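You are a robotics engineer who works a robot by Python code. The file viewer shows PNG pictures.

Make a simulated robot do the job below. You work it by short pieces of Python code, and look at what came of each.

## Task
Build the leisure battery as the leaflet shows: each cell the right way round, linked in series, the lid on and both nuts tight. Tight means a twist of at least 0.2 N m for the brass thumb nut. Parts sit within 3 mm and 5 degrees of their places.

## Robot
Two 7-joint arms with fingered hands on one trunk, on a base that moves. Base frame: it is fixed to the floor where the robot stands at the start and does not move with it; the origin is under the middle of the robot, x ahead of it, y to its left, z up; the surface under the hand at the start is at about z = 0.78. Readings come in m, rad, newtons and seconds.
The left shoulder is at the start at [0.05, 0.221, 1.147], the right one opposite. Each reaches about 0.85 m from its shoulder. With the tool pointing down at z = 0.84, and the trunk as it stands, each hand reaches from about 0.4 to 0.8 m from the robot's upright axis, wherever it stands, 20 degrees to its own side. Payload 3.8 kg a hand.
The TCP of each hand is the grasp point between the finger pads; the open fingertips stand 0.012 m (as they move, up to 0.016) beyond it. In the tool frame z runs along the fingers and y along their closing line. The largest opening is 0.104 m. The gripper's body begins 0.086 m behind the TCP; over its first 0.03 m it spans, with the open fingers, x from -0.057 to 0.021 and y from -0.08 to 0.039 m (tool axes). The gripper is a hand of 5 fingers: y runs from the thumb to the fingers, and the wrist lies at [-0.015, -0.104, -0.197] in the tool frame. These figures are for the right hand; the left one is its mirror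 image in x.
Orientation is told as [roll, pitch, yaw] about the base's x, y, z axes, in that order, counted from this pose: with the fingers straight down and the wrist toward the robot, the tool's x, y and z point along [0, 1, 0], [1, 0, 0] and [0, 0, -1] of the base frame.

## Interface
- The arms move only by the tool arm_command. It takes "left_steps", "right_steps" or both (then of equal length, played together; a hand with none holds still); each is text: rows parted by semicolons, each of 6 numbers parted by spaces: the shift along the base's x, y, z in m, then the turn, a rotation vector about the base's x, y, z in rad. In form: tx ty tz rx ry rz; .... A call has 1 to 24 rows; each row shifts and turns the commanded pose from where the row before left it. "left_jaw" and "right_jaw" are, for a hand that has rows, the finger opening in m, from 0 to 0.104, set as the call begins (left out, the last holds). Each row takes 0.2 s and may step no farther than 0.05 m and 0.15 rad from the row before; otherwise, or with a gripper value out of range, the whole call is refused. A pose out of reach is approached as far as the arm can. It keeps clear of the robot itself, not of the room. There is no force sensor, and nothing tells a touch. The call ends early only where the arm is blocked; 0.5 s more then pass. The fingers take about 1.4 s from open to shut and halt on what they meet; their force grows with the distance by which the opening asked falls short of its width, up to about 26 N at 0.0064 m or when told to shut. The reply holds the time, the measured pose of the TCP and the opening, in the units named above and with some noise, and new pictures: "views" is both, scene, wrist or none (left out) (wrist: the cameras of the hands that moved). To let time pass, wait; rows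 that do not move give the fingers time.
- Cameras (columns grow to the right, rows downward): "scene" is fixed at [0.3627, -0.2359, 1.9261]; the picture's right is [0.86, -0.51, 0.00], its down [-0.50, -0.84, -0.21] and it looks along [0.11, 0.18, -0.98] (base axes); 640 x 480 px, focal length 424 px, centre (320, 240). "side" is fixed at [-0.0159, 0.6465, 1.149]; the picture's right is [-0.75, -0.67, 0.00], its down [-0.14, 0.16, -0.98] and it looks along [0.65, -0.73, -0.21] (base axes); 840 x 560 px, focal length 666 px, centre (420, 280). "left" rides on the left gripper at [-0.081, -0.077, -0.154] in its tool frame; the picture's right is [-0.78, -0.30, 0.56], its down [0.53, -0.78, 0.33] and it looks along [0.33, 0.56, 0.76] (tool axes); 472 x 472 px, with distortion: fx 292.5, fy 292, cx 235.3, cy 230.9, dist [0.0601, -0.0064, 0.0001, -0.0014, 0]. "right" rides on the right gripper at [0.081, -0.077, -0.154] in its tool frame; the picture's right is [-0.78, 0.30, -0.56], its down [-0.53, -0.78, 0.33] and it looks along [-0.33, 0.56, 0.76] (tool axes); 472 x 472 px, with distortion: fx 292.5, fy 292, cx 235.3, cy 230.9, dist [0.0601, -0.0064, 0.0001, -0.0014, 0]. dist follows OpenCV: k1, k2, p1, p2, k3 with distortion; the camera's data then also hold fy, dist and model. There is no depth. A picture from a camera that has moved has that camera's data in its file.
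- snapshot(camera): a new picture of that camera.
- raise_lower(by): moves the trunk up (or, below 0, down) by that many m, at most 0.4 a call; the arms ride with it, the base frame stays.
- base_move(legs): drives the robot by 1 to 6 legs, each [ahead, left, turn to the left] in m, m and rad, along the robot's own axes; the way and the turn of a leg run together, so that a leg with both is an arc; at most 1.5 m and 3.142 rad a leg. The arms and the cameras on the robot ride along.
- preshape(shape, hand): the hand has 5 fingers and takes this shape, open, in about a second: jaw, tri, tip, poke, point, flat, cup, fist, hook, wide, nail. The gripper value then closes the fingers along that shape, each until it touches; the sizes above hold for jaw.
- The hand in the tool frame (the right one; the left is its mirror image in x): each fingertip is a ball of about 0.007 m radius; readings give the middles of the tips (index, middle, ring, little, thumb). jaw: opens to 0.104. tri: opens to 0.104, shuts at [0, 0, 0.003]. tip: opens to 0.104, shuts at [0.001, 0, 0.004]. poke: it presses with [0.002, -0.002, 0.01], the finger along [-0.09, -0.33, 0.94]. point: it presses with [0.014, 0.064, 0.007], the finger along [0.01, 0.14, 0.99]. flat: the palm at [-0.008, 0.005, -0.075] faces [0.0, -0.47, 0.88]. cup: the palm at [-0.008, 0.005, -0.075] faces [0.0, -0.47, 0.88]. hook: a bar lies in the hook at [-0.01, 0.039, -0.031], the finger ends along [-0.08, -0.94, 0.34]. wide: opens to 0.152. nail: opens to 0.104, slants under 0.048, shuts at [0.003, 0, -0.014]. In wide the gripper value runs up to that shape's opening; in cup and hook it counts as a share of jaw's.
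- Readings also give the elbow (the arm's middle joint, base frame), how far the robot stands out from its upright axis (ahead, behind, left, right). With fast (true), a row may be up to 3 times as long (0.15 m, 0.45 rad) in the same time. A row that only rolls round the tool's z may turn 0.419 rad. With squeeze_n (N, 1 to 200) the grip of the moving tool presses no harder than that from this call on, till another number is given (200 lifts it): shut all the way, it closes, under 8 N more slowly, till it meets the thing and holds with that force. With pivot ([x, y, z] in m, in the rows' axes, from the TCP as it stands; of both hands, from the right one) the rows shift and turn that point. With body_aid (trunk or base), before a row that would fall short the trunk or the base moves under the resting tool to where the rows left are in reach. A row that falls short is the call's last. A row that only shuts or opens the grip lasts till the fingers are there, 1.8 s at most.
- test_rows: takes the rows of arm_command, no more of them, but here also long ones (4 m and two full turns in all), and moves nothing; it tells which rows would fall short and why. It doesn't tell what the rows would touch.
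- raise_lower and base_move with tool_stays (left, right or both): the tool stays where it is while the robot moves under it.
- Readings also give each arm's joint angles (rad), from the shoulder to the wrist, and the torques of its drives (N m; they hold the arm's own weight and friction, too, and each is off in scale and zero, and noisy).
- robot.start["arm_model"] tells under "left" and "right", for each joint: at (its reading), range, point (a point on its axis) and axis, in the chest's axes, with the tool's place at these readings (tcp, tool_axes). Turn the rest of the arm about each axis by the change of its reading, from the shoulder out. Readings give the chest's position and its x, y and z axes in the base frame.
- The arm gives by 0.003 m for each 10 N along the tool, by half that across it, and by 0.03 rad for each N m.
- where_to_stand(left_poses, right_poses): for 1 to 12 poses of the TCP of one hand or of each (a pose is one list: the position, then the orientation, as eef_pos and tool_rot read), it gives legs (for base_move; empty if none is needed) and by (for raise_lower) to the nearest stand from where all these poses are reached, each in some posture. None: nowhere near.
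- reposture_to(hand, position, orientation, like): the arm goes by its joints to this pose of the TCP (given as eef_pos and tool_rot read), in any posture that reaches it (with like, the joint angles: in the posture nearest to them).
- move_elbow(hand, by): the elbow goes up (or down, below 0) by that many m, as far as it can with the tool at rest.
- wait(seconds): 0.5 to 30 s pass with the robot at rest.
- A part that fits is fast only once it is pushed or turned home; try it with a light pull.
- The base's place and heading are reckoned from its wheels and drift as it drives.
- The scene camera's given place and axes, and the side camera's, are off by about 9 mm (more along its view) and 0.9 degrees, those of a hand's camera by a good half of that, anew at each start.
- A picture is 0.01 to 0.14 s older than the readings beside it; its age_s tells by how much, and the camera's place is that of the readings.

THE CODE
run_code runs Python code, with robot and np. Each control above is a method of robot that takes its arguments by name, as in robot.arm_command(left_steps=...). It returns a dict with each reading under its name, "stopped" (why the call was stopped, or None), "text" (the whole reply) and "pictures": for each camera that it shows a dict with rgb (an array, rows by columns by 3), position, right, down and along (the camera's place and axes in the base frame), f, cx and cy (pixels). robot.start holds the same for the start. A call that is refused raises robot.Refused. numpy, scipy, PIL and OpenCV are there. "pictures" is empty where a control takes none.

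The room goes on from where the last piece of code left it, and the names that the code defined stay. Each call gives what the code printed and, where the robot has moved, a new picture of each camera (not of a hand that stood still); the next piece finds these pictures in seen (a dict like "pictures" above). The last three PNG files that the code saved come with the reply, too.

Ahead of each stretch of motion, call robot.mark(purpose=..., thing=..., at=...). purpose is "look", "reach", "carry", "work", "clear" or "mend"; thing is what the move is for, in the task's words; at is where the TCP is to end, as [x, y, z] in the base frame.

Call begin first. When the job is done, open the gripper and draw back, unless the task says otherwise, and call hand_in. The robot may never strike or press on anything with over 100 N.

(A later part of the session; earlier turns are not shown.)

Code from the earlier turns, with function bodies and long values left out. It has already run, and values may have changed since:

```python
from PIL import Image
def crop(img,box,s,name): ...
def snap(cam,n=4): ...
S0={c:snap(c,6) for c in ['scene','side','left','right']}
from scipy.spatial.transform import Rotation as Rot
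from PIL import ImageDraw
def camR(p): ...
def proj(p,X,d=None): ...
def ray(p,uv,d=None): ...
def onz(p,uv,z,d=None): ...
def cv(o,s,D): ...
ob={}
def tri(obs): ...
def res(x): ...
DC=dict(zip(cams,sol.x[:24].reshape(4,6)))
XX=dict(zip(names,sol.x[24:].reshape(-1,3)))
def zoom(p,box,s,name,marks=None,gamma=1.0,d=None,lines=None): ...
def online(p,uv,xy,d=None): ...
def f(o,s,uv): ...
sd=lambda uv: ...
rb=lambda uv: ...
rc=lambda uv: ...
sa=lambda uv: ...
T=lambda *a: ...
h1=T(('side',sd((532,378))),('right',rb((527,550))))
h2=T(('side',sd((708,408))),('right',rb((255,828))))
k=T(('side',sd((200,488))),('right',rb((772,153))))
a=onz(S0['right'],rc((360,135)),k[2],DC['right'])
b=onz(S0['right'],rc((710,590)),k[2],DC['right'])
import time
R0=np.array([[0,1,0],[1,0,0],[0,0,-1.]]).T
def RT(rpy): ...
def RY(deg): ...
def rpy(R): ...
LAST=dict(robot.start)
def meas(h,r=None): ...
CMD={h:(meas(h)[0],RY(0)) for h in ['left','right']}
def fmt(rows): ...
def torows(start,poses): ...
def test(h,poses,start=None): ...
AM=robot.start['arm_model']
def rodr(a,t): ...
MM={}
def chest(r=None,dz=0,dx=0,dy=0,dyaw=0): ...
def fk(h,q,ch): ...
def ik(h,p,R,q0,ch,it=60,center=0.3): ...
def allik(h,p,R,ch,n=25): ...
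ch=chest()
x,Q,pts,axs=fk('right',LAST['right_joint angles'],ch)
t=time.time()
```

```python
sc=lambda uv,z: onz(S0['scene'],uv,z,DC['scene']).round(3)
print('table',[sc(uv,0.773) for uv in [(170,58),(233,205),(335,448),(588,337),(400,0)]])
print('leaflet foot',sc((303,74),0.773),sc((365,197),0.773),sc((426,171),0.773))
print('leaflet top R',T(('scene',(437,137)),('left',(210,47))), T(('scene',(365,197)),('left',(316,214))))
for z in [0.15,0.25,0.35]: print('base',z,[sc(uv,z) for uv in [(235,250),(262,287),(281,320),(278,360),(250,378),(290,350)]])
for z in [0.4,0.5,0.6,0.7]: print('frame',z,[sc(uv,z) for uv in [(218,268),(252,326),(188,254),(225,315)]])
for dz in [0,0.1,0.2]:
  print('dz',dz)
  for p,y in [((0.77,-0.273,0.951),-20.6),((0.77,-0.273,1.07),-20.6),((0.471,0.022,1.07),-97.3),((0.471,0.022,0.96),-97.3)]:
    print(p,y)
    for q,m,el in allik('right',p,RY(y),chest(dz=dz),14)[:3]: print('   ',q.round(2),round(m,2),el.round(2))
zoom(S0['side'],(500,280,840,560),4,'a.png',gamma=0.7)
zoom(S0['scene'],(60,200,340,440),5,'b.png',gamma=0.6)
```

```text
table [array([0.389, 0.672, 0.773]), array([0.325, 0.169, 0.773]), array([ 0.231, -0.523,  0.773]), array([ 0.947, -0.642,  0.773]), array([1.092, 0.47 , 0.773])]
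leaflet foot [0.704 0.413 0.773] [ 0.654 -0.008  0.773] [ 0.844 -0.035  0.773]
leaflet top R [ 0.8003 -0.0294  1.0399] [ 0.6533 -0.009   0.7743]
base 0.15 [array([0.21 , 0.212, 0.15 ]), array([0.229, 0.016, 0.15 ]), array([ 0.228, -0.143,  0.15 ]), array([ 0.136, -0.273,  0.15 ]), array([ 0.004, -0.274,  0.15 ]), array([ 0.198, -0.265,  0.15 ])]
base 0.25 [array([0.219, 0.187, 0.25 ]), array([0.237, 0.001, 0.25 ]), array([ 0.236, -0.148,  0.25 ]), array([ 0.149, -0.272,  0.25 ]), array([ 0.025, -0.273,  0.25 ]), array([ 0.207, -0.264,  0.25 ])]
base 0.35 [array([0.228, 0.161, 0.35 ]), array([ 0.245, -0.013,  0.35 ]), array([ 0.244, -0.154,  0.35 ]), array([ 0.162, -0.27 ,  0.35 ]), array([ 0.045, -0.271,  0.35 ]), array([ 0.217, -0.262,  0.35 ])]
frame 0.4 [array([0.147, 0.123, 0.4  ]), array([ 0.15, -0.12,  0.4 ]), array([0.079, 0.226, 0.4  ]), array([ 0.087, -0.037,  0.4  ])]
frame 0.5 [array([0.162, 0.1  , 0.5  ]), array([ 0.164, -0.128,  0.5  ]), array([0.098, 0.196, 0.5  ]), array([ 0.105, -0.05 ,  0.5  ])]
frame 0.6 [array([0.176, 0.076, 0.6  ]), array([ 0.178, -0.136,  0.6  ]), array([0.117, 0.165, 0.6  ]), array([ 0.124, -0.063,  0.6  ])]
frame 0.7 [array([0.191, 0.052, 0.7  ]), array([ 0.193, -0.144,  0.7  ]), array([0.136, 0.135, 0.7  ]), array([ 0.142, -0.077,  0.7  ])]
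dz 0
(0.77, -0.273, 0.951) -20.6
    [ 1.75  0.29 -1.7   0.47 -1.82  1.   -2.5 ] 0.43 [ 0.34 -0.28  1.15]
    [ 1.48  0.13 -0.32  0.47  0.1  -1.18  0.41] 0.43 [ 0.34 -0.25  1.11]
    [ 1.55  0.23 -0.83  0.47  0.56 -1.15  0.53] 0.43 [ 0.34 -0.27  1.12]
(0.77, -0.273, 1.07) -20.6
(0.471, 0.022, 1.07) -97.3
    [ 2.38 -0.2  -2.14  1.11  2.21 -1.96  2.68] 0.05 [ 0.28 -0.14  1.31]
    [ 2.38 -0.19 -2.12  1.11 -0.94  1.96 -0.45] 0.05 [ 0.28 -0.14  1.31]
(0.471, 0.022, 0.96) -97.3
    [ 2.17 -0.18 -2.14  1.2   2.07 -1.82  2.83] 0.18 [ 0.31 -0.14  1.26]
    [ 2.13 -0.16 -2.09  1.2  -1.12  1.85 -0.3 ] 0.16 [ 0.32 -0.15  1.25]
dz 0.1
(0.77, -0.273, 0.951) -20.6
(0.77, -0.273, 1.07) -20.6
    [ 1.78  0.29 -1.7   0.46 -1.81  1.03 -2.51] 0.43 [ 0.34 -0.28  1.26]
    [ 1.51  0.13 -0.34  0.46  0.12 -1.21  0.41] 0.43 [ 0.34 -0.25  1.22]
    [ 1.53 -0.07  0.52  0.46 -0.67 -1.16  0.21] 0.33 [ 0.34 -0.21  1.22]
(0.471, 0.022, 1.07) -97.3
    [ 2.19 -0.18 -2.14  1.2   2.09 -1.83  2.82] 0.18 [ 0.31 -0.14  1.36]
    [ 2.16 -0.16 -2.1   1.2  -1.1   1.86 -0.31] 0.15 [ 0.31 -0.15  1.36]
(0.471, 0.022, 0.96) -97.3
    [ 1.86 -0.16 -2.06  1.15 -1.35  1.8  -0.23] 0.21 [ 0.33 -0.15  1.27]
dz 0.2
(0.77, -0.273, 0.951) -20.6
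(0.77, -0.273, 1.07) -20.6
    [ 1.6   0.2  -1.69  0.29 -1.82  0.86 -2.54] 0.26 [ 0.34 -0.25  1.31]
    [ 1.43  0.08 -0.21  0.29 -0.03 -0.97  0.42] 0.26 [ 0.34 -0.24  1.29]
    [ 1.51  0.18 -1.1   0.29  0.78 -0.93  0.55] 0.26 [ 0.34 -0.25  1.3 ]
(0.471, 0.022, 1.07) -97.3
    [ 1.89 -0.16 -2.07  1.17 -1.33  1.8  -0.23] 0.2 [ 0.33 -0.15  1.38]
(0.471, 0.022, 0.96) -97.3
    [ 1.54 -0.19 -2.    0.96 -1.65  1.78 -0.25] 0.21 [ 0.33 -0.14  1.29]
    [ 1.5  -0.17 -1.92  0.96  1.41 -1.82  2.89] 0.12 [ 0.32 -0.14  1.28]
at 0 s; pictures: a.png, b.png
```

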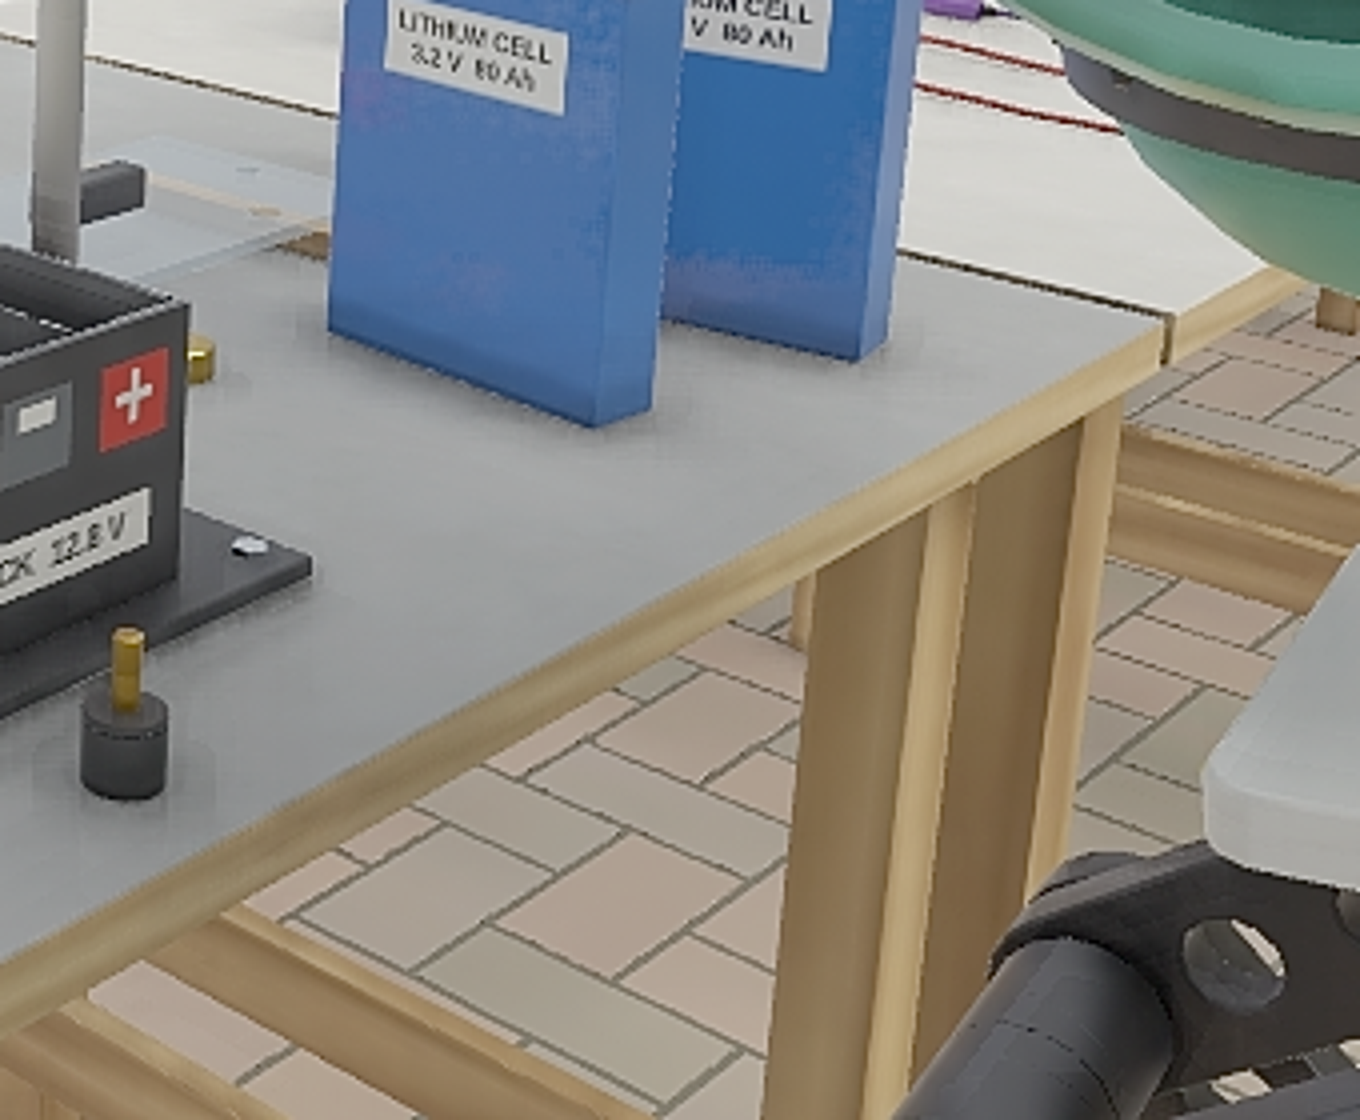

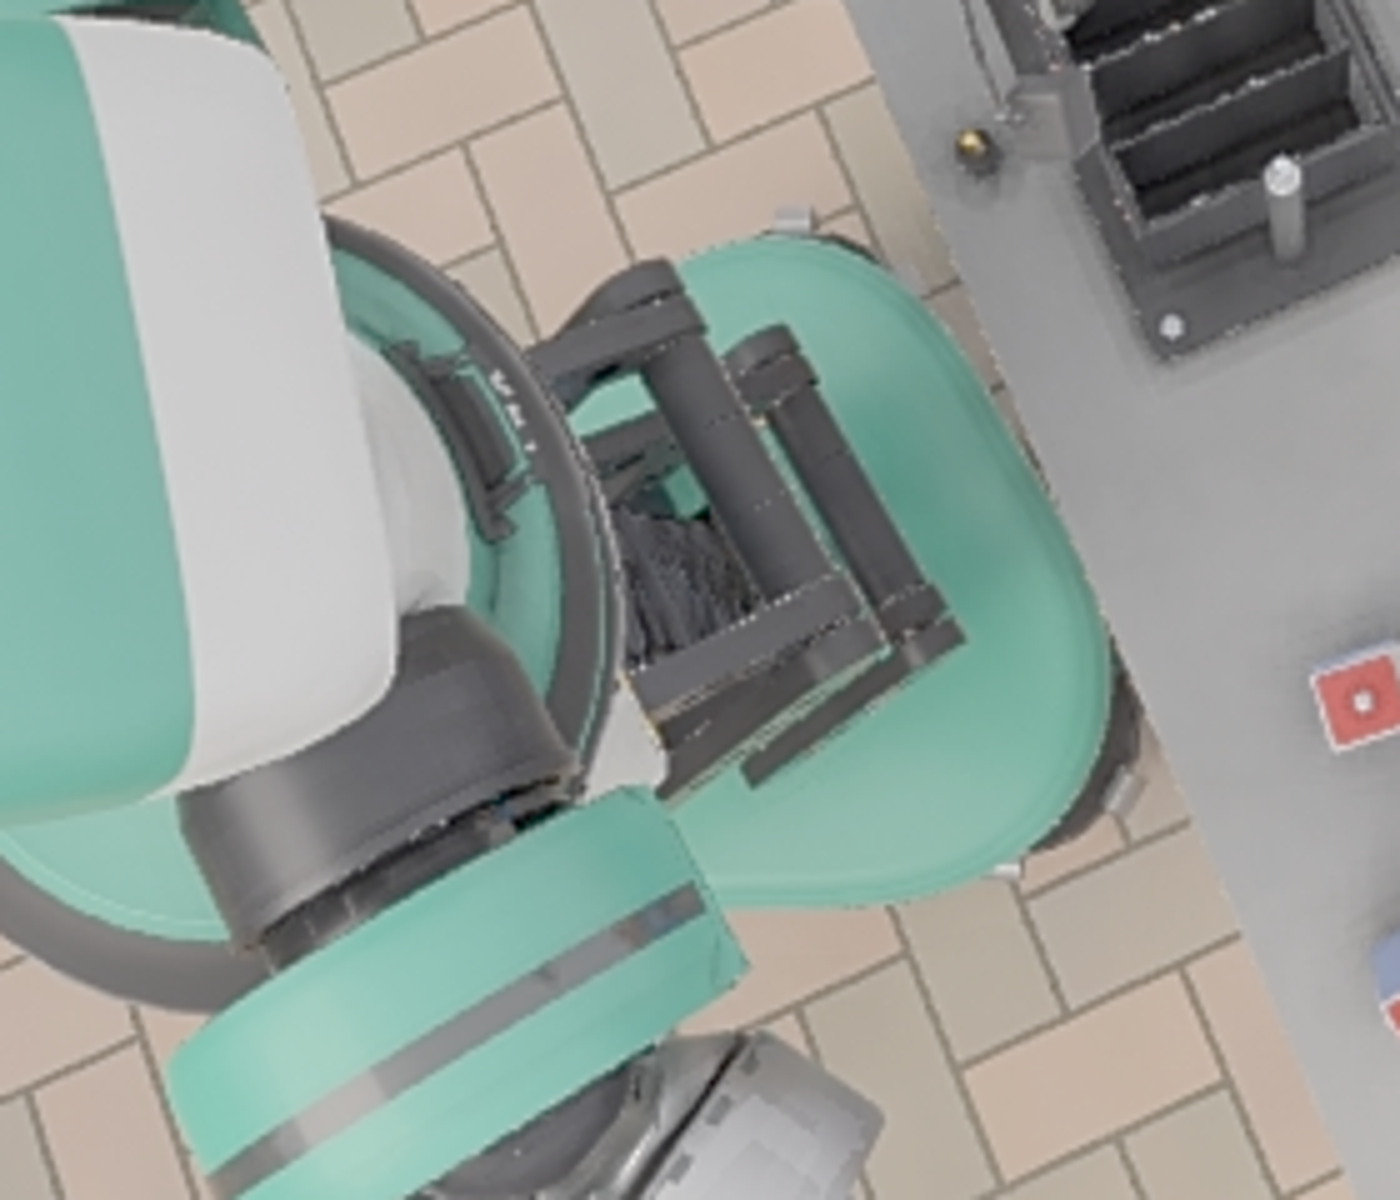

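```python
def ony(p,uv,y,d=None):
    c,v=ray(p,uv,d); return c+v*(y-c[1])/v[1]
for y in [0.13,0.05,-0.05,-0.13]: print(y,ony(S0['side'],(801,475),y,DC['side']),ony(S0['side'],(748,520),y,DC['side']),ony(S0['side'],(765,300),y,DC['side']))
print('leg',[ony(S0['side'],(700,450),y,DC['side']) for y in (-0.3,-0.4,-0.5)])
def interp(a,b,n):
    rv=Rot.from_matrix(b[1]@a[1].T).as_rotvec()
    return [(np.array(a[0])+(np.array(b[0])-a[0])*t,Rot.from_rotvec(rv*t).as_matrix()@a[1]) for t in np.linspace(0,1,n+1)[1:]]
def follow(h,q,way,ch,n=8,pr=True):
    q=np.array(q,float); x,Q,_,_=fk(h,q,ch); cur=(x,Q); worst=9
    for w in way:
        W=(np.array(w[0],float),RY(w[1]) if np.isscalar(w[1]) else w[1]); mm=9;ee=0
        for p,R in interp(cur,W,n):
            q,e,m,pts=ik(h,p,R,q,ch,16,center=0.2); mm=min(mm,m); ee=max(ee,e)
        cur=W; worst=min(worst,mm if ee<2e-3 else -ee)
        if pr: print(np.round(w[0],3),w[1] if np.isscalar(w[1]) else '',q.round(2),'margin %.2f err %.3f'%(mm,ee),'elbow',pts[3].round(2))
    return q,worst
ch1=chest(dz=0.08,dx=0.07)
sols=allik('right',(0.494,-0.515,1.13),RY(90),ch1,20)
for s in sols: print(s[0].round(2),round(s[1],2),s[2].round(2))
q0=np.array(LAST['right_joint angles'])
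qa,e,m,pts=ik('right',np.array((0.494,-0.515,1.13)),RY(90),[1.4,1.1,-0.6,1.0,1.9,-1.4,-1.2],ch1); print(qa,e,m)
for t in np.linspace(0,1,11):
    x,Q,pts,_=fk('right',q0+(qa-q0)*t,ch1); print(x.round(3),Q[:,2].round(2),pts[5].round(2))
follow('right',qa,[((0.494,-0.515,0.951),90),((0.494,-0.515,1.16),90),((0.46,-0.1,1.2),83),((0.483,0.11,1.07),83),((0.483,0.11,0.96),83),((0.483,0.11,1.05),83),((0.4117,-0.2968,1.05),77),((0.4117,-0.2968,0.951),77),((0.4117,-0.2968,1.19),77),((0.477,0.067,1.19),83),((0.477,0.067,1.03),83),((0.42,-0.2,1.05),0),((0.3685,-0.418,1.03),-89),((0.3685,-0.418,0.951),-89),((0.40,-0.3,1.1),-10),((0.471,0.022,1.19),83),((0.471,0.022,1.03),83),((0.77,-0.273,1.03),-20.6),((0.77,-0.273,0.951),-20.6),((0.72,-0.25,1.1),0),((0.465,-0.023,1.19),83),((0.465,-0.023,0.96),83)],ch1);
```

```text
0.13 [0.0742 0.13   0.8986] [0.1056 0.13   0.8482] [0.1121 0.13   1.0246]
0.05 [0.0882 0.05   0.8603] [0.1244 0.05   0.8022] [0.1319 0.05   1.0058]
-0.05 [ 0.1056 -0.05    0.8125] [ 0.1479 -0.05    0.7447] [ 0.1566 -0.05    0.9823]
-0.13 [ 0.1195 -0.13    0.7742] [ 0.1667 -0.13    0.6986] [ 0.1764 -0.13    0.9636]
leg [array([ 0.2817, -0.3   ,  0.684 ]), array([ 0.3131, -0.4   ,  0.6353]), array([ 0.3446, -0.5   ,  0.5865])]
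[-0.33  2.09  0.11  1.06 -0.37  1.71  1.19] 0.29 [ 0.21 -0.47  1.35]
[-0.56  1.88  0.69  1.06  2.43 -1.82 -1.77] 0.19 [ 0.21 -0.49  1.29]
[2.39 0.35 2.16 1.06 0.89 1.9  0.52] 0.11 [ 0.34 -0.34  1.38]
[ 2.38  0.34  2.15  1.06 -2.24 -1.9  -2.63] 0.11 [ 0.34 -0.34  1.38]
[ 2.1   1.34 -1.75  1.06 -0.93  1.92  1.47] 0.09 [ 0.21 -0.5   1.26]
[ 1.96  1.34 -1.57  1.06  2.16 -1.94 -1.66] 0.07 [ 0.21 -0.5   1.25]
[ 1.9465  1.344  -1.5472  1.0594  2.1585 -1.9423 -1.6546] 3.443632325065641e-16 0.0648693818713757
[ 0.554 -0.347  1.26 ] [ 0.  0. -1.] [ 0.45 -0.36  1.46]
[ 0.574 -0.256  1.292] [ 0.02  0.46 -0.89] [ 0.47 -0.38  1.45]
[ 0.582 -0.203  1.372] [-0.02  0.86 -0.51] [ 0.49 -0.39  1.44]
[ 0.603 -0.22   1.473] [-0.01  1.    0.08] [ 0.5  -0.42  1.43]
[ 0.647 -0.312  1.545] [0.14 0.77 0.63] [ 0.52 -0.44  1.41]
[ 0.699 -0.446  1.542] [0.39 0.25 0.88] [ 0.53 -0.47  1.4 ]
[ 0.729 -0.57   1.457] [ 0.62 -0.32  0.72] [ 0.53 -0.49  1.39]
[ 0.718 -0.638  1.323] [ 0.69 -0.7   0.2 ] [ 0.53 -0.52  1.37]
[ 0.664 -0.632  1.197] [ 0.57 -0.71 -0.41] [ 0.53 -0.56  1.36]
[ 0.583 -0.575  1.128] [ 0.31 -0.42 -0.85] [ 0.52 -0.59  1.34]
[ 0.494 -0.515  1.13 ] [ 0.  0. -1.] [ 0.51 -0.62  1.33]
[ 0.494 -0.515  0.951] 90 [ 1.49  1.36 -1.54  1.08  2.23 -1.59 -1.91] margin 0.12 err 0.000 elbow [ 0.21 -0.5   1.21]
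[ 0.494 -0.515  1.16 ] 90 [ 1.96  1.31 -1.47  1.01  2.13 -2.01 -1.62] margin 0.00 err 0.004 elbow [ 0.22 -0.5   1.26]
[ 0.46 -0.1   1.2 ] 83 [ 1.96  1.03 -1.32  2.02  2.14 -1.32 -0.38] margin 0.10 err 0.000 elbow [ 0.29 -0.46  1.28]
[0.483 0.11  1.07 ] 83 [ 1.72  0.41 -1.46  1.81  1.64 -1.03 -0.06] margin 0.49 err 0.000 elbow [ 0.4  -0.31  1.23]
[0.483 0.11  0.96 ] 83 [ 1.48  0.41 -1.52  1.79  1.41 -0.93 -0.09] margin 0.69 err 0.000 elbow [ 0.39 -0.31  1.16]
[0.483 0.11  1.05 ] 83 [ 1.56  0.4  -1.36  1.82  1.51 -1.11 -0.06] margin 0.69 err 0.000 elbow [ 0.4  -0.31  1.19]
[ 0.412 -0.297  1.05 ] 77 [ 1.34  1.78 -1.17  2.2   2.19 -1.18 -1.03] margin 0.23 err 0.000 elbow [ 0.09 -0.51  1.25]
[ 0.412 -0.297  0.951] 77 [ 1.26  1.73 -1.41  2.17  2.08 -0.95 -1.16] margin 0.31 err 0.000 elbow [ 0.11 -0.51  1.24]
[ 0.412 -0.297  1.19 ] 77 [ 1.64  1.63 -1.    2.06  2.3  -1.55 -0.76] margin 0.31 err 0.000 elbow [ 0.13 -0.51  1.24]
[0.477 0.067 1.19 ] 83 [ 1.8   0.48 -1.21  1.8   1.8  -1.3  -0.07] margin 0.38 err 0.000 elbow [ 0.39 -0.33  1.26]
[0.477 0.067 1.03 ] 83 [ 1.53  0.55 -1.38  1.93  1.52 -1.07 -0.1 ] margin 0.58 err 0.000 elbow [ 0.38 -0.35  1.19]
[ 0.42 -0.2   1.05] 0 [ 1.55  1.55 -1.31  2.51  1.06 -1.38  1.23] margin 0.00 err 0.103 elbow [ 0.16 -0.51  1.23]
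[ 0.368 -0.418  1.03 ] -89 [ 1.22  1.8  -1.11  2.51  1.12 -1.89  2.23] margin 0.00 err 0.124 elbow [ 0.09 -0.51  1.26]
[ 0.368 -0.418  0.951] -89 [ 0.74  1.77 -0.96  2.48  0.94 -1.7   2.4 ] margin 0.00 err 0.002 elbow [ 0.12 -0.51  1.26]
[ 0.4 -0.3  1.1] -10 [ 1.2   2.12 -0.76  2.51  1.48 -1.08  0.99] margin 0.00 err 0.126 elbow [ 0.01 -0.48  1.31]
[0.471 0.022 1.19 ] 83 [ 1.59  0.53 -0.96  1.9   1.71 -1.48 -0.08] margin 0.00 err 0.078 elbow [ 0.39 -0.35  1.21]
[0.471 0.022 1.03 ] 83 [ 1.38  0.68 -1.22  2.03  1.5  -1.17 -0.17] margin 0.48 err 0.000 elbow [ 0.36 -0.38  1.16]
[ 0.77  -0.273  1.03 ] -20.6 [ 1.52  0.66 -1.25  1.19  0.86 -1.28  0.89] margin 0.49 err 0.000 elbow [ 0.37 -0.38  1.19]
[ 0.77  -0.273  0.951] -20.6 [ 1.41  0.65 -1.3   1.15  0.8  -1.14  0.95] margin 0.75 err 0.000 elbow [ 0.36 -0.37  1.16]
[ 0.72 -0.25  1.1 ] 0 [ 1.6   0.84 -1.2   1.46  1.1  -1.3   0.6 ] margin 0.71 err 0.000 elbow [ 0.34 -0.42  1.21]
[ 0.465 -0.023  1.19 ] 83 [ 1.7   0.74 -1.07  1.97  1.87 -1.39 -0.16] margin 0.54 err 0.000 elbow [ 0.35 -0.4   1.24]
[ 0.465 -0.023  0.96 ] 83 [ 1.29  0.85 -1.34  2.08  1.48 -1.01 -0.31] margin 0.40 err 0.000 elbow [ 0.32 -0.42  1.15]
at 0 s; pictures: none, as the robot has not moved
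```

```python
CH0=chest(robot.start)
def stand(bx,by,hd,dz):
    Q=Rot.from_euler('z',np.radians(hd)).as_matrix()
    return Q@CH0[0]+[bx,by,dz],Q@CH0[1]
qL=np.array(LAST['left_joint angles'])
SL={1:(0.4828,0.111),2:(0.477,0.0664),3:(0.4713,0.0218),4:(0.4656,-0.0229)}
def cellway(xy,y,s):
    return [((*xy,1.02),y),((*xy,0.951),y),((*xy,1.1),y),((0.47,-0.13,1.19),-97),((*SL[s],1.19),-97),((*SL[s],0.96),-97),((*SL[s],1.04),-97)]
way=cellway((0.4117,-0.2968),-103,4)+cellway((0.77,-0.273),-20.6,3)+cellway((0.3685,-0.418),-89,2)+cellway((0.494,-0.515),-90,1)
for st in [(-0.02,-0.216,-30,0.08),(0.0,-0.2,-30,0.1),(0.0,-0.15,-35,0.1),(0.0,-0.25,-25,0.1),(0.0,-0.18,-35,0.14)]:
    q,w=follow('left',qL,way,stand(*st),n=4,pr=False); print(st,w)
follow('left',qL,way,stand(0.0,-0.2,-30,0.1),n=4);
```

```text
(-0.02, -0.216, -30, 0.08) 0.13899219333204105
(0.0, -0.2, -30, 0.1) 0.1532495866043555
(0.0, -0.15, -35, 0.1) 0.14003706341745747
(0.0, -0.25, -25, 0.1) 0.15487163135351434
(0.0, -0.18, -35, 0.14) 0.129307981780316
[ 0.412 -0.297  1.02 ] -103 [ 1.08  1.14 -0.98  2.19  1.58 -1.11 -0.35] margin 0.26 err 0.000 elbow [0.39 0.12 1.17]
[ 0.412 -0.297  0.951] -103 [ 0.97  1.12 -1.06  2.14  1.47 -0.98 -0.42] margin 0.34 err 0.000 elbow [0.38 0.12 1.16]
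[ 0.412 -0.297  1.1  ] -103 [ 1.24  1.1  -0.89  2.18  1.71 -1.27 -0.28] margin 0.32 err 0.000 elbow [0.4  0.11 1.19]
[ 0.47 -0.13  1.19] -97 [ 1.24  1.64 -0.68  2.06  2.2  -1.41 -0.65] margin 0.32 err 0.000 elbow [0.31 0.21 1.27]
[ 0.466 -0.023  1.19 ] -97 [ 1.4   1.95 -0.92  2.01  2.38 -1.49 -0.98] margin 0.45 err 0.000 elbow [0.23 0.25 1.29]
[ 0.466 -0.023  0.96 ] -97 [ 1.39  1.93 -1.6   2.07  2.18 -0.97 -1.34] margin 0.40 err 0.000 elbow [0.23 0.25 1.27]
[ 0.466 -0.023  1.04 ] -97 [ 1.54  1.99 -1.48  2.12  2.19 -1.19 -1.19] margin 0.40 err 0.000 elbow [0.22 0.25 1.27]
[ 0.77  -0.273  1.02 ] -20.6 [ 1.56  0.77 -1.4   1.12  1.1  -1.03  0.61] margin 0.51 err 0.000 elbow [0.44 0.01 1.22]
[ 0.77  -0.273  0.951] -20.6 [ 1.44  0.73 -1.4   1.06  1.03 -0.91  0.63] margin 1.01 err 0.000 elbow [0.44 0.   1.19]
[ 0.77  -0.273  1.1  ] -20.6 [ 1.66  0.75 -1.31  1.11  1.11 -1.19  0.54] margin 0.82 err 0.000 elbow [0.45 0.   1.24]
[ 0.47 -0.13  1.19] -97 [ 1.6   1.62 -1.03  2.06  2.18 -1.43 -0.63] margin 0.45 err 0.000 elbow [0.31 0.21 1.26]
[0.471 0.022 1.19 ] -97 [ 1.65  1.96 -1.11  1.93  2.33 -1.63 -1.04] margin 0.37 err 0.000 elbow [0.22 0.25 1.27]
[0.471 0.022 0.96 ] -97 [ 1.58  2.   -1.75  1.99  2.17 -1.1  -1.43] margin 0.49 err 0.000 elbow [0.21 0.25 1.25]
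[0.471 0.022 1.04 ] -97 [ 1.67  2.05 -1.57  2.03  2.19 -1.31 -1.29] margin 0.48 err 0.000 elbow [0.2  0.26 1.25]
[ 0.368 -0.418  1.02 ] -89 [ 1.58  0.77 -1.52  2.1   1.25 -0.97  0.36] margin 0.15 err 0.000 elbow [0.44 0.01 1.22]
[ 0.368 -0.418  0.951] -89 [ 1.41  0.76 -1.55  2.05  1.08 -0.89  0.35] margin 0.42 err 0.000 elbow [0.44 0.01 1.18]
[ 0.368 -0.418  1.1  ] -89 [ 1.64  0.75 -1.34  2.09  1.41 -1.14  0.33] margin 0.41 err 0.000 elbow [0.45 0.   1.24]
[ 0.47 -0.13  1.19] -97 [ 1.62  1.62 -1.05  2.06  2.18 -1.43 -0.63] margin 0.29 err 0.000 elbow [0.31 0.21 1.26]
[0.477 0.066 1.19 ] -97 [ 1.64  2.   -1.12  1.82  2.33 -1.71 -1.15] margin 0.29 err 0.000 elbow [0.21 0.25 1.27]
[0.477 0.066 0.96 ] -97 [ 1.62  2.03 -1.78  1.88  2.2  -1.19 -1.55] margin 0.43 err 0.000 elbow [0.2  0.26 1.25]
[0.477 0.066 1.04 ] -97 [ 1.7   2.08 -1.59  1.92  2.2  -1.4  -1.4 ] margin 0.48 err 0.000 elbow [0.19 0.26 1.25]
[ 0.494 -0.515  1.02 ] -90 [ 1.63  0.44 -1.54  1.37  1.58 -0.91 -0.15] margin 0.39 err 0.000 elbow [ 0.44 -0.09  1.22]
[ 0.494 -0.515  0.951] -90 [ 1.48  0.41 -1.51  1.32  1.48 -0.84 -0.19] margin 0.82 err 0.000 elbow [ 0.44 -0.09  1.18]
[ 0.494 -0.515  1.1  ] -90 [ 1.67  0.42 -1.36  1.36  1.57 -1.11 -0.13] margin 0.82 err 0.000 elbow [ 0.44 -0.09  1.24]
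[ 0.47 -0.13  1.19] -97 [ 1.62  1.62 -1.05  2.06  2.18 -1.43 -0.63] margin 0.45 err 0.000 elbow [0.31 0.21 1.26]
[0.483 0.111 1.19 ] -97 [ 1.6   2.02 -1.11  1.7   2.33 -1.79 -1.27] margin 0.22 err 0.000 elbow [0.21 0.25 1.27]
[0.483 0.111 0.96 ] -97 [ 1.63  2.05 -1.78  1.76  2.23 -1.28 -1.66] margin 0.36 err 0.000 elbow [0.2  0.26 1.25]
[0.483 0.111 1.04 ] -97 [ 1.7   2.09 -1.59  1.8   2.21 -1.48 -1.51] margin 0.47 err 0.000 elbow [0.18 0.26 1.25]
at 0 s; pictures: none, as the robot has not moved
```

```python
def upd(r,show=True):
    global LAST
    if 'left_eef_pos' in r: LAST=r
    if show:
        print('t',r.get('time'),'stopped:',r['stopped'])
    return r
robot.mark(purpose='reach',thing='first cell',at=[0.4117,-0.2968,0.951])
r=upd(robot.raise_lower(by=0.1)); print(r['text'])
r=upd(robot.base_move(legs=[[0.04,-0.188,-0.5236]])); print(r['text'])
```

```text
t 1.8 stopped: None
time: 1.8
left_eef_pos: [0.4627, 0.0267, 1.1807]
left_tool_rot: [0.001, 0.003, 0.0]
left_width: 0.1037
left_shape: jaw
left_fingertips: [[-0.0058, 0.0578, 0.0035], [0.011, 0.0592, 0.0046], [0.0277, 0.0602, -0.0003], [0.0434, 0.0564, -0.0191], [0.0001, -0.0583, 0.0031]]
left_joint angles: [1.309, 0.353, -0.871, 1.939, 0.761, -2.009, 1.066]
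left_joint torques: [14.75, -0.58, 7.85, -0.07, -0.7, 0.42, -0.2]
left_elbow: [0.2987, 0.3005, 1.1823]
right_eef_pos: [0.4835, -0.3462, 1.2781]
right_tool_rot: [-0.003, -0.001, 0.0]
right_width: 0.1035
right_shape: jaw
right_fingertips: [[0.0064, 0.0579, 0.0035], [-0.0114, 0.0591, 0.0035], [-0.0279, 0.0588, 0.0001], [-0.0425, 0.0571, -0.019], [0.0003, -0.0587, 0.002]]
right_joint angles: [1.456, 1.129, -0.675, 1.758, -1.864, 1.756, -2.691]
right_joint torques: [12.94, 3.7, 7.93, 0.87, -0.15, -0.82, 0.1]
right_elbow: [0.1699, -0.4765, 1.2476]
trunk travel left (down, up): [-0.325, 0.131]
robot x, y, heading: [0.0024, 0.0039, -0.001]
stands out: [0.56, 0.322, 0.368, 0.552]
chest position: [-0.0153, -0.001, 1.2534]
chest axes: [[0.9988, 0.0, -0.0483], [0.0, 1.0, 0.0001], [0.0483, -0.0001, 0.9988]]
t 4.1 stopped: None
time: 4.1
left_eef_pos: [0.3967, -0.4093, 1.1803]
left_tool_rot: [0.002, 0.002, -0.543]
left_width: 0.1037
left_shape: jaw
left_fingertips: [[-0.0058, 0.0578, 0.0035], [0.011, 0.0592, 0.0046], [0.0277, 0.0602, -0.0003], [0.0434, 0.0564, -0.0191], [0.0001, -0.0583, 0.0031]]
left_joint angles: [1.311, 0.353, -0.871, 1.941, 0.761, -2.009, 1.068]
left_joint torques: [14.72, -0.69, 7.52, 0.04, -0.79, 0.47, -0.16]
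left_elbow: [0.3979, -0.0873, 1.1843]
right_eef_pos: [0.222, -0.7399, 1.2789]
right_tool_rot: [0.005, 0.0, -0.543]
right_width: 0.1035
right_shape: jaw
right_fingertips: [[0.0064, 0.0579, 0.0035], [-0.0114, 0.0591, 0.0035], [-0.0279, 0.0588, 0.0001], [-0.0425, 0.0571, -0.019], [0.0003, -0.0587, 0.002]]
right_joint angles: [1.456, 1.129, -0.674, 1.752, -1.859, 1.756, -2.691]
right_joint torques: [13.0, 3.05, 7.61, 0.82, -0.17, -0.87, 0.13]
right_elbow: [-0.1167, -0.6881, 1.2538]
trunk travel left (down, up): [-0.324, 0.132]
robot x, y, heading: [-0.0116, -0.1919, -0.543]
stands out: [0.559, 0.383, 0.367, 0.553]
chest position: [-0.0267, -0.1846, 1.2535]
chest axes: [[0.8557, -0.5153, -0.0478], [0.516, 0.8566, 0.0012], [0.0403, -0.0257, 0.9989]]
at 4 s; pictures: scene, right, left, side
```

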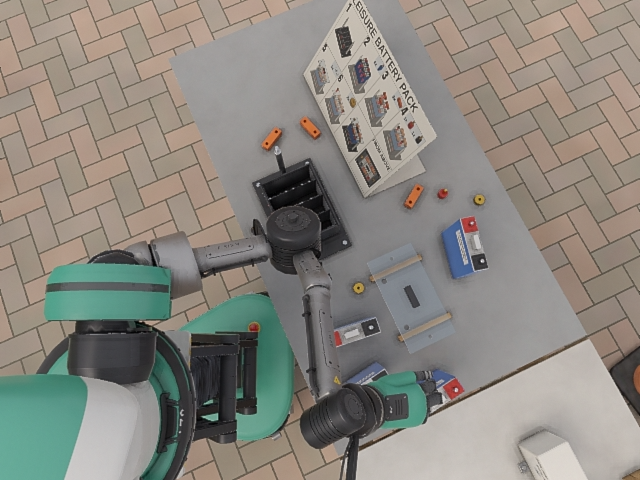

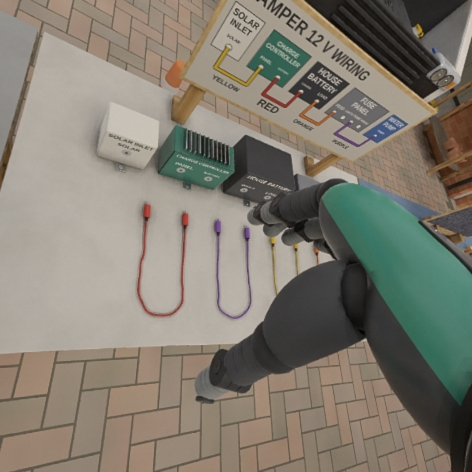

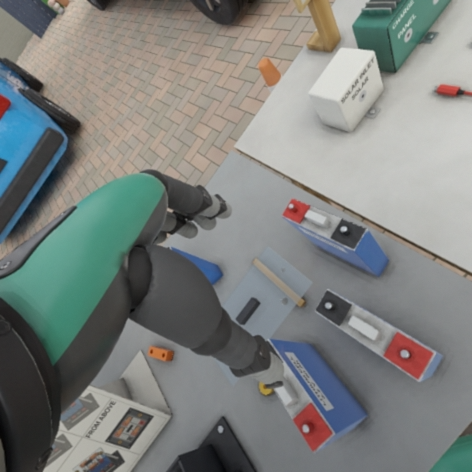

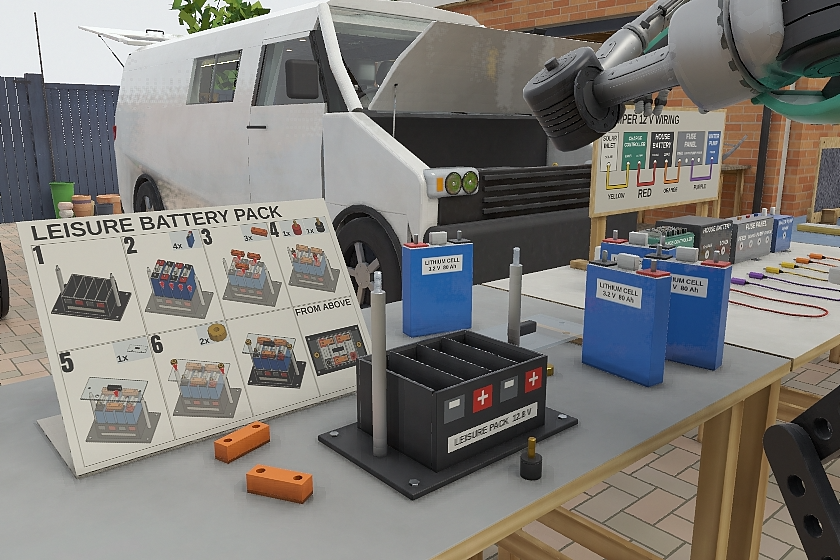

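```python
def snap(cam,n=4):
    ims=[];ps=[];Rs=[]
    for i in range(n):
        p=robot.snapshot(camera=cam)['pictures'][cam]; ims.append(p['rgb'].astype(np.float32)); ps.append(p['position']); Rs.append(camR(p))
    p=dict(p); p['rgb']=np.clip(np.mean(ims,0)+.5,0,255).astype(np.uint8); p['position']=np.mean(ps,0)
    u,s,vt=np.linalg.svd(np.mean(Rs,0)); R=u@vt; p['right'],p['down'],p['along']=R.T
    p['cam']=cam; p['stand']=STAND; p['spread']=np.std(ps,0)
    if cam in('left','right'): p['tool']=meas(cam)
    return p
STAND=1
for c in S0: S0[c]['cam']=c; S0[c]['stand']=0
V={'s0':S0['scene'],'d0':S0['side'],'l0':S0['left'],'r0':S0['right']}
V['l1']=snap('left'); V['s1']=snap('scene'); V['d1']=snap('side'); print(V['l1']['spread'])
def path(start,way,v=0.045,w=0.14,blend=0.05,ramp=1.5):
    W=[(np.array(start[0],float),start[1])]+[(np.array(p,float),RY(R) if np.isscalar(R) else R) for p,R in way]
    def at(i,t):
        a,b=W[i],W[i+1]; rv=Rot.from_matrix(b[1]@a[1].T).as_rotvec()
        return a[0]+(b[0]-a[0])*t,Rot.from_rotvec(rv*t).as_matrix()@a[1]
    def mix(a,b,t):
        rv=Rot.from_matrix(b[1]@a[1].T).as_rotvec(); return a[0]+(b[0]-a[0])*t,Rot.from_rotvec(rv*t).as_matrix()@a[1]
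    n=len(W)-1; L=[max(np.linalg.norm(W[i+1][0]-W[i][0]),1e-6) for i in range(n)]
    fr=[min(0.5,blend/l) for l in L]; D=[W[0]]
    for i in range(n):
        t0=fr[i] if i>0 else 0; t1=1-fr[i] if i<n-1 else 1
        D+=[at(i,t) for t in np.linspace(t0,t1,40)[1:]]
        if i<n-1:
            a,b,c=at(i,t1),W[i+1],at(i+1,fr[i+1])
            D+=[mix(mix(a,b,t),mix(b,c,t),t) for t in np.linspace(0,1,25)[1:]]
    ds=[max(np.linalg.norm(b[0]-a[0])/v,Rot.from_matrix(b[1]@a[1].T).magnitude()/w,1e-9) for a,b in zip(D,D[1:])]
    s=np.r_[0,np.cumsum(ds)]; N=max(1,int(np.ceil(s[-1]+(ramp if s[-1]>1 else 0))))
    return D,s,N
def sample(D,s,N,ramp=1.5):
    t=np.linspace(0,N,2001); ra=min(ramp,N/2); vel=np.minimum(1,np.minimum(t,N-t)/ra); u=np.r_[0,np.cumsum((vel[1:]+vel[:-1])/2)]; u*=s[-1]/u[-1]
    out=[]
    for k in range(1,N+1):
        x=np.interp(k,t,u); i=min(max(np.searchsorted(s,x)-1,0),len(D)-2); a=(x-s[i])/(s[i+1]-s[i])
        rv=Rot.from_matrix(D[i+1][1]@D[i][1].T).as_rotvec()
        out.append((D[i][0]+(D[i+1][0]-D[i][0])*a,Rot.from_rotvec(rv*a).as_matrix()@D[i][1]))
    return out
def status(h):
    p,R=meas(h); c=CMD[h]
    print(h,'pos',p,'rpy',np.degrees(rpy(R)).round(2),'err mm',((p-c[0])*1000).round(1),'deg',np.degrees(Rot.from_matrix(R@c[1].T).as_rotvec()).round(2),'w',LAST[h+'_width'],'\n   q',LAST[h+'_joint angles'],'tq',LAST[h+'_joint torques'],'elbow',LAST[h+'_elbow'])
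def play(P,jaws={},quiet=False,**kw):
    N=len(next(iter(P.values()))); k=int(np.ceil(N/24)); cuts=np.linspace(0,N,k+1).round().astype(int)
    for a,b in zip(cuts,cuts[1:]):
        args=dict(kw)
        for h in P:
            args[h+'_steps']=fmt(torows(CMD[h],P[h][a:b]))
            if jaws.get(h) is not None: args[h+'_jaw']=jaws[h]
        r=upd(robot.arm_command(**args),False)
        for h in P: CMD[h]=P[h][b-1]
        if r['stopped']:
            print('STOPPED',r['stopped']); print(r['text'])
            for h in P: CMD[h]=meas(h)
            break
    if not quiet:
        print('t',r['time'],'rows',N)
        for h in P: status(h)
    return r
def move(h,way,jaw=None,v=0.045,w=0.14,blend=0.05,check=True,quiet=False,**kw):
    D,s,N=path(CMD[h],way,v,w,blend); P=sample(D,s,N)
    if check:
        t=test(h,P if N<=24 else P[::-1][::2][::-1])
        if 'short' in t.split('\n')[0]: print(t); raise RuntimeError('not in reach')
    return play({h:P},{h:jaw},quiet,**kw)
def grip(h,jaw,n=1,quiet=False,**kw): return play({h:[CMD[h]]*n},{h:jaw},quiet,**kw)
CMD={h:meas(h) for h in ['left','right']}
print(test('left',[((0.4117,-0.2968,1.02),RY(-103.2)),((0.4117,-0.2968,0.951),RY(-103.2)),((0.4117,-0.2968,1.17),RY(-103.2)),((*SL[4],1.19),RY(-97.3)),((*SL[4],0.96),RY(-97.3)),((*SL[1],1.19),RY(-97.3)),((*SL[1],0.96),RY(-97.3))]))
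print(test('left',[((0.77,-0.273,1.05),RY(-20.6)),((0.77,-0.273,0.951),RY(-20.6)),((0.77,-0.273,1.1),RY(-20.6)),((0.494,-0.515,1.1),RY(-90)),((0.494,-0.515,0.95),RY(-90))]))
robot.mark(purpose='reach',thing='first cell',at=[0.4117,-0.2968,0.951])
r=upd(robot.preshape(shape='tri',hand='left')); print(r['left_fingertips'],r['left_width'])
move('left',[((0.4117,-0.2968,1.02),-103.2)],jaw=0.04)
print(LAST['left_fingertips'])
V['l2']=snap('left'); V['d2']=snap('side')
```

```text
[0. 0. 0.]
every row is in reach
left fingertips at the last pose, as now bent (base frame): [[0.47, 0.056, 0.958], [0.487, 0.052, 0.957], [0.504, 0.049, 0.961], [0.519, 0.05, 0.98], [0.491, 0.171, 0.959]]
every row is in reach
left fingertips at the last pose, as now bent (base frame): [[0.489, -0.572, 0.948], [0.506, -0.573, 0.947], [0.523, -0.574, 0.951], [0.538, -0.571, 0.97], [0.495, -0.455, 0.949]]
t 5.0 stopped: None
[[-0.0091, 0.0579, 0.0028], [0.0082, 0.0596, 0.0042], [0.0249, -0.0071, -0.0499], [0.0368, -0.0087, -0.056], [-0.0005, -0.0598, 0.0024]] 0.1021
t 7.7 rows 11
left pos [ 0.4124 -0.2958  1.0208] rpy [  -0.23   -0.11 -103.25] err mm [0.7 1.  0.8] deg [-0.06  0.25 -0.05] w 0.0399 
   q [0.827, 0.983, -0.759, 2.033, 1.517, -1.253, -0.435] tq [11.94, 3.15, 8.39, 0.88, 0.09, 0.75, -0.19] elbow [0.3624, 0.1106, 1.1387]
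[[-0.0088, 0.0284, 0.004], [0.0092, 0.0249, 0.0038], [0.025, -0.0068, -0.0558], [0.0361, -0.0084, -0.0626], [-0.0003, -0.028, 0.0022]]
at 8 s; pictures: scene, left, side
```

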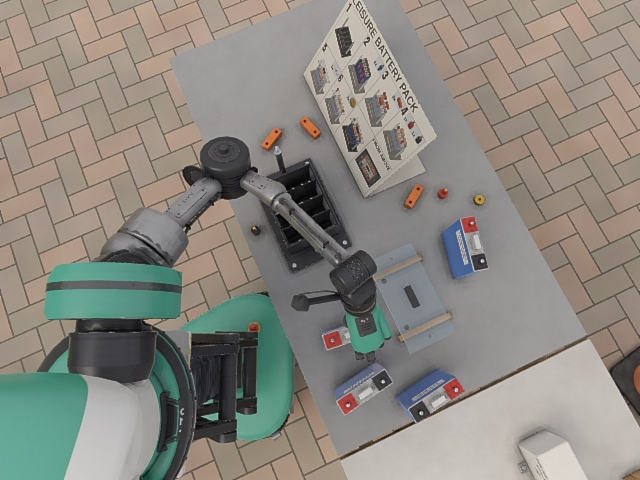

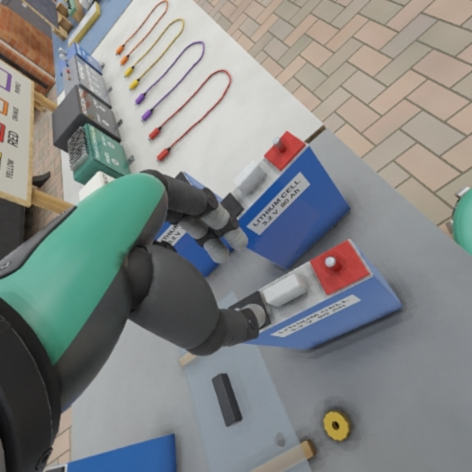

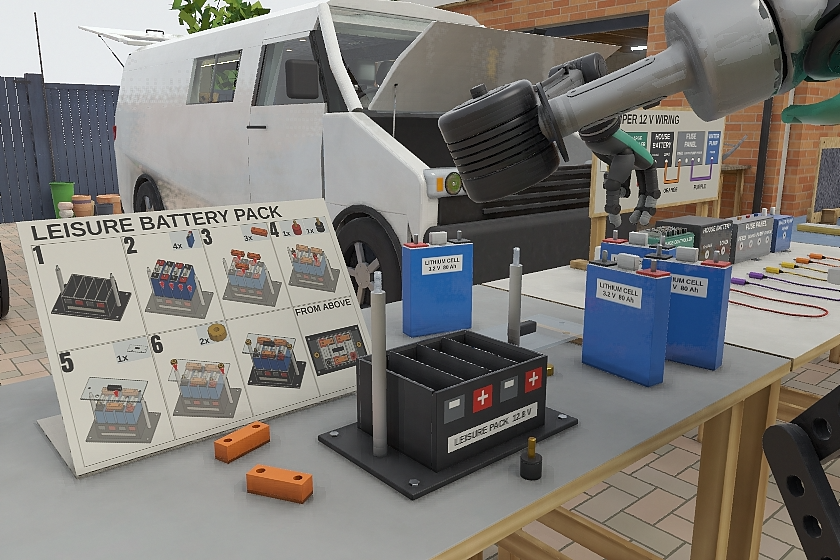

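```python
OBS={'s0':dict(ob['scene']),'d0':dict(ob['side']),'l0':dict(ob['left']),'r0':dict(ob['right'])}
for k in ['kNL','kNR','kFL','kFR']:
    OBS['d0'].pop(k); OBS['l0'].pop(k)
XX['c2r']=np.array([0.3228,-0.419,0.9604]); XX['c2b']=np.array([0.4143,-0.4171,0.9604]); XX['pLt']=np.array([0.489,0.156,0.996]); XX['pLs']=np.array([0.489,0.156,0.973]); XX['bA']=XX['bB']+XX['bD']-XX['bC']
OFF={0:np.zeros(3),1:np.zeros(3)}; DV={}
def camof(p,DC_=None,OFF_=None,dv=None):
    # corrected camera in the world frame (= the reckoned frame of stand REF)
    DC_=DC_ or DC; OFF_=OFF_ or OFF
    d=DC_[p['cam']]; R=camR(p); c=np.array(p['position'])+R@d[:3]; R=R@Rot.from_rotvec(d[3:6]).as_matrix()
    if p['cam'] in('left','right'):
        o=OFF_[p['stand']]; Q=Rot.from_rotvec([0,0,o[2]]).as_matrix(); c=Q@c+[o[0],o[1],0]; R=Q@R
        if dv is not None: c=c+dv[:3]; R=Rot.from_rotvec(dv[3:]).as_matrix()@R
    q={k:v for k,v in p.items()}; q['position']=c; q['right'],q['down'],q['along']=R.T
    return q
def C(v): return camof(V[v],dv=DV.get(v))
SHEET=[]
def sheet(items,name='a.png',half=10,s=12,cols=6,gamma=1.0):
    global SHEET
    T_=2*half*s; rows=(len(items)+cols-1)//cols; im=Image.new('RGB',(cols*T_,rows*T_)); SHEET=[]
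    for i,(v,k) in enumerate(items):
        X=XX[k] if isinstance(k,str) else k[1]; k=k if isinstance(k,str) else k[0]
        uv=proj(C(v),X)[0]; x0,y0=int(round(uv[0]))-half,int(round(uv[1]))-half
        t=zoom(V[v],(x0,y0,x0+2*half,y0+2*half),s,None,marks=[uv],gamma=gamma); d=ImageDraw.Draw(t); d.text((3,3),v+' '+k,fill=(255,255,0)); d.rectangle([0,0,T_-1,T_-1],outline=(0,0,0))
        ox,oy=(i%cols)*T_,(i//cols)*T_; im.paste(t,(ox,oy)); SHEET.append((v,k,x0,y0,ox,oy,s,T_))
    im.save(name)
def pick(pts,sh=None):
    for x,y in pts:
        for v,k,x0,y0,ox,oy,s,T_ in (sh or SHEET):
            if ox<=x<ox+T_ and oy<=y<oy+T_: OBS.setdefault(v,{})[k]=(x0+(x-ox)/s,y0+(y-oy)/s)
V['s2']=snap('scene')
tp,tR=V['l2']['tool']; ft=np.array(LAST['left_fingertips'])
items=[('l1',k) for k in ['c1r','c2r','c2b','c3r','c3b','bD','l3a','l3b','lh4','lh2']]+[('l2',k) for k in ['c1r','c2r','n1','lh3']]+[('s2',k) for k in ['c2r','c2b','c3r','c3b','pLt','bB','bC','bD','lh4']]+[('d1',k) for k in ['c1r','c1b','c2r','c2b','c3r','c3b','c4r','c4b','pLt','pRt','pLs','pRs']]
sheet(items,half=12,s=10)
zoom(V['d2'],(595,180,675,280),12,'b.png',marks=proj(C('d2'),tp+ft[[0,1,4]]@tR.T))
zoom(V['l2'],(180,190,380,370),6,'c.png',marks=proj(C('l2'),tp+ft[[0,1,4]]@tR.T))
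```

```text
at 8 s; pictures: a.png, b.png, c.png
```

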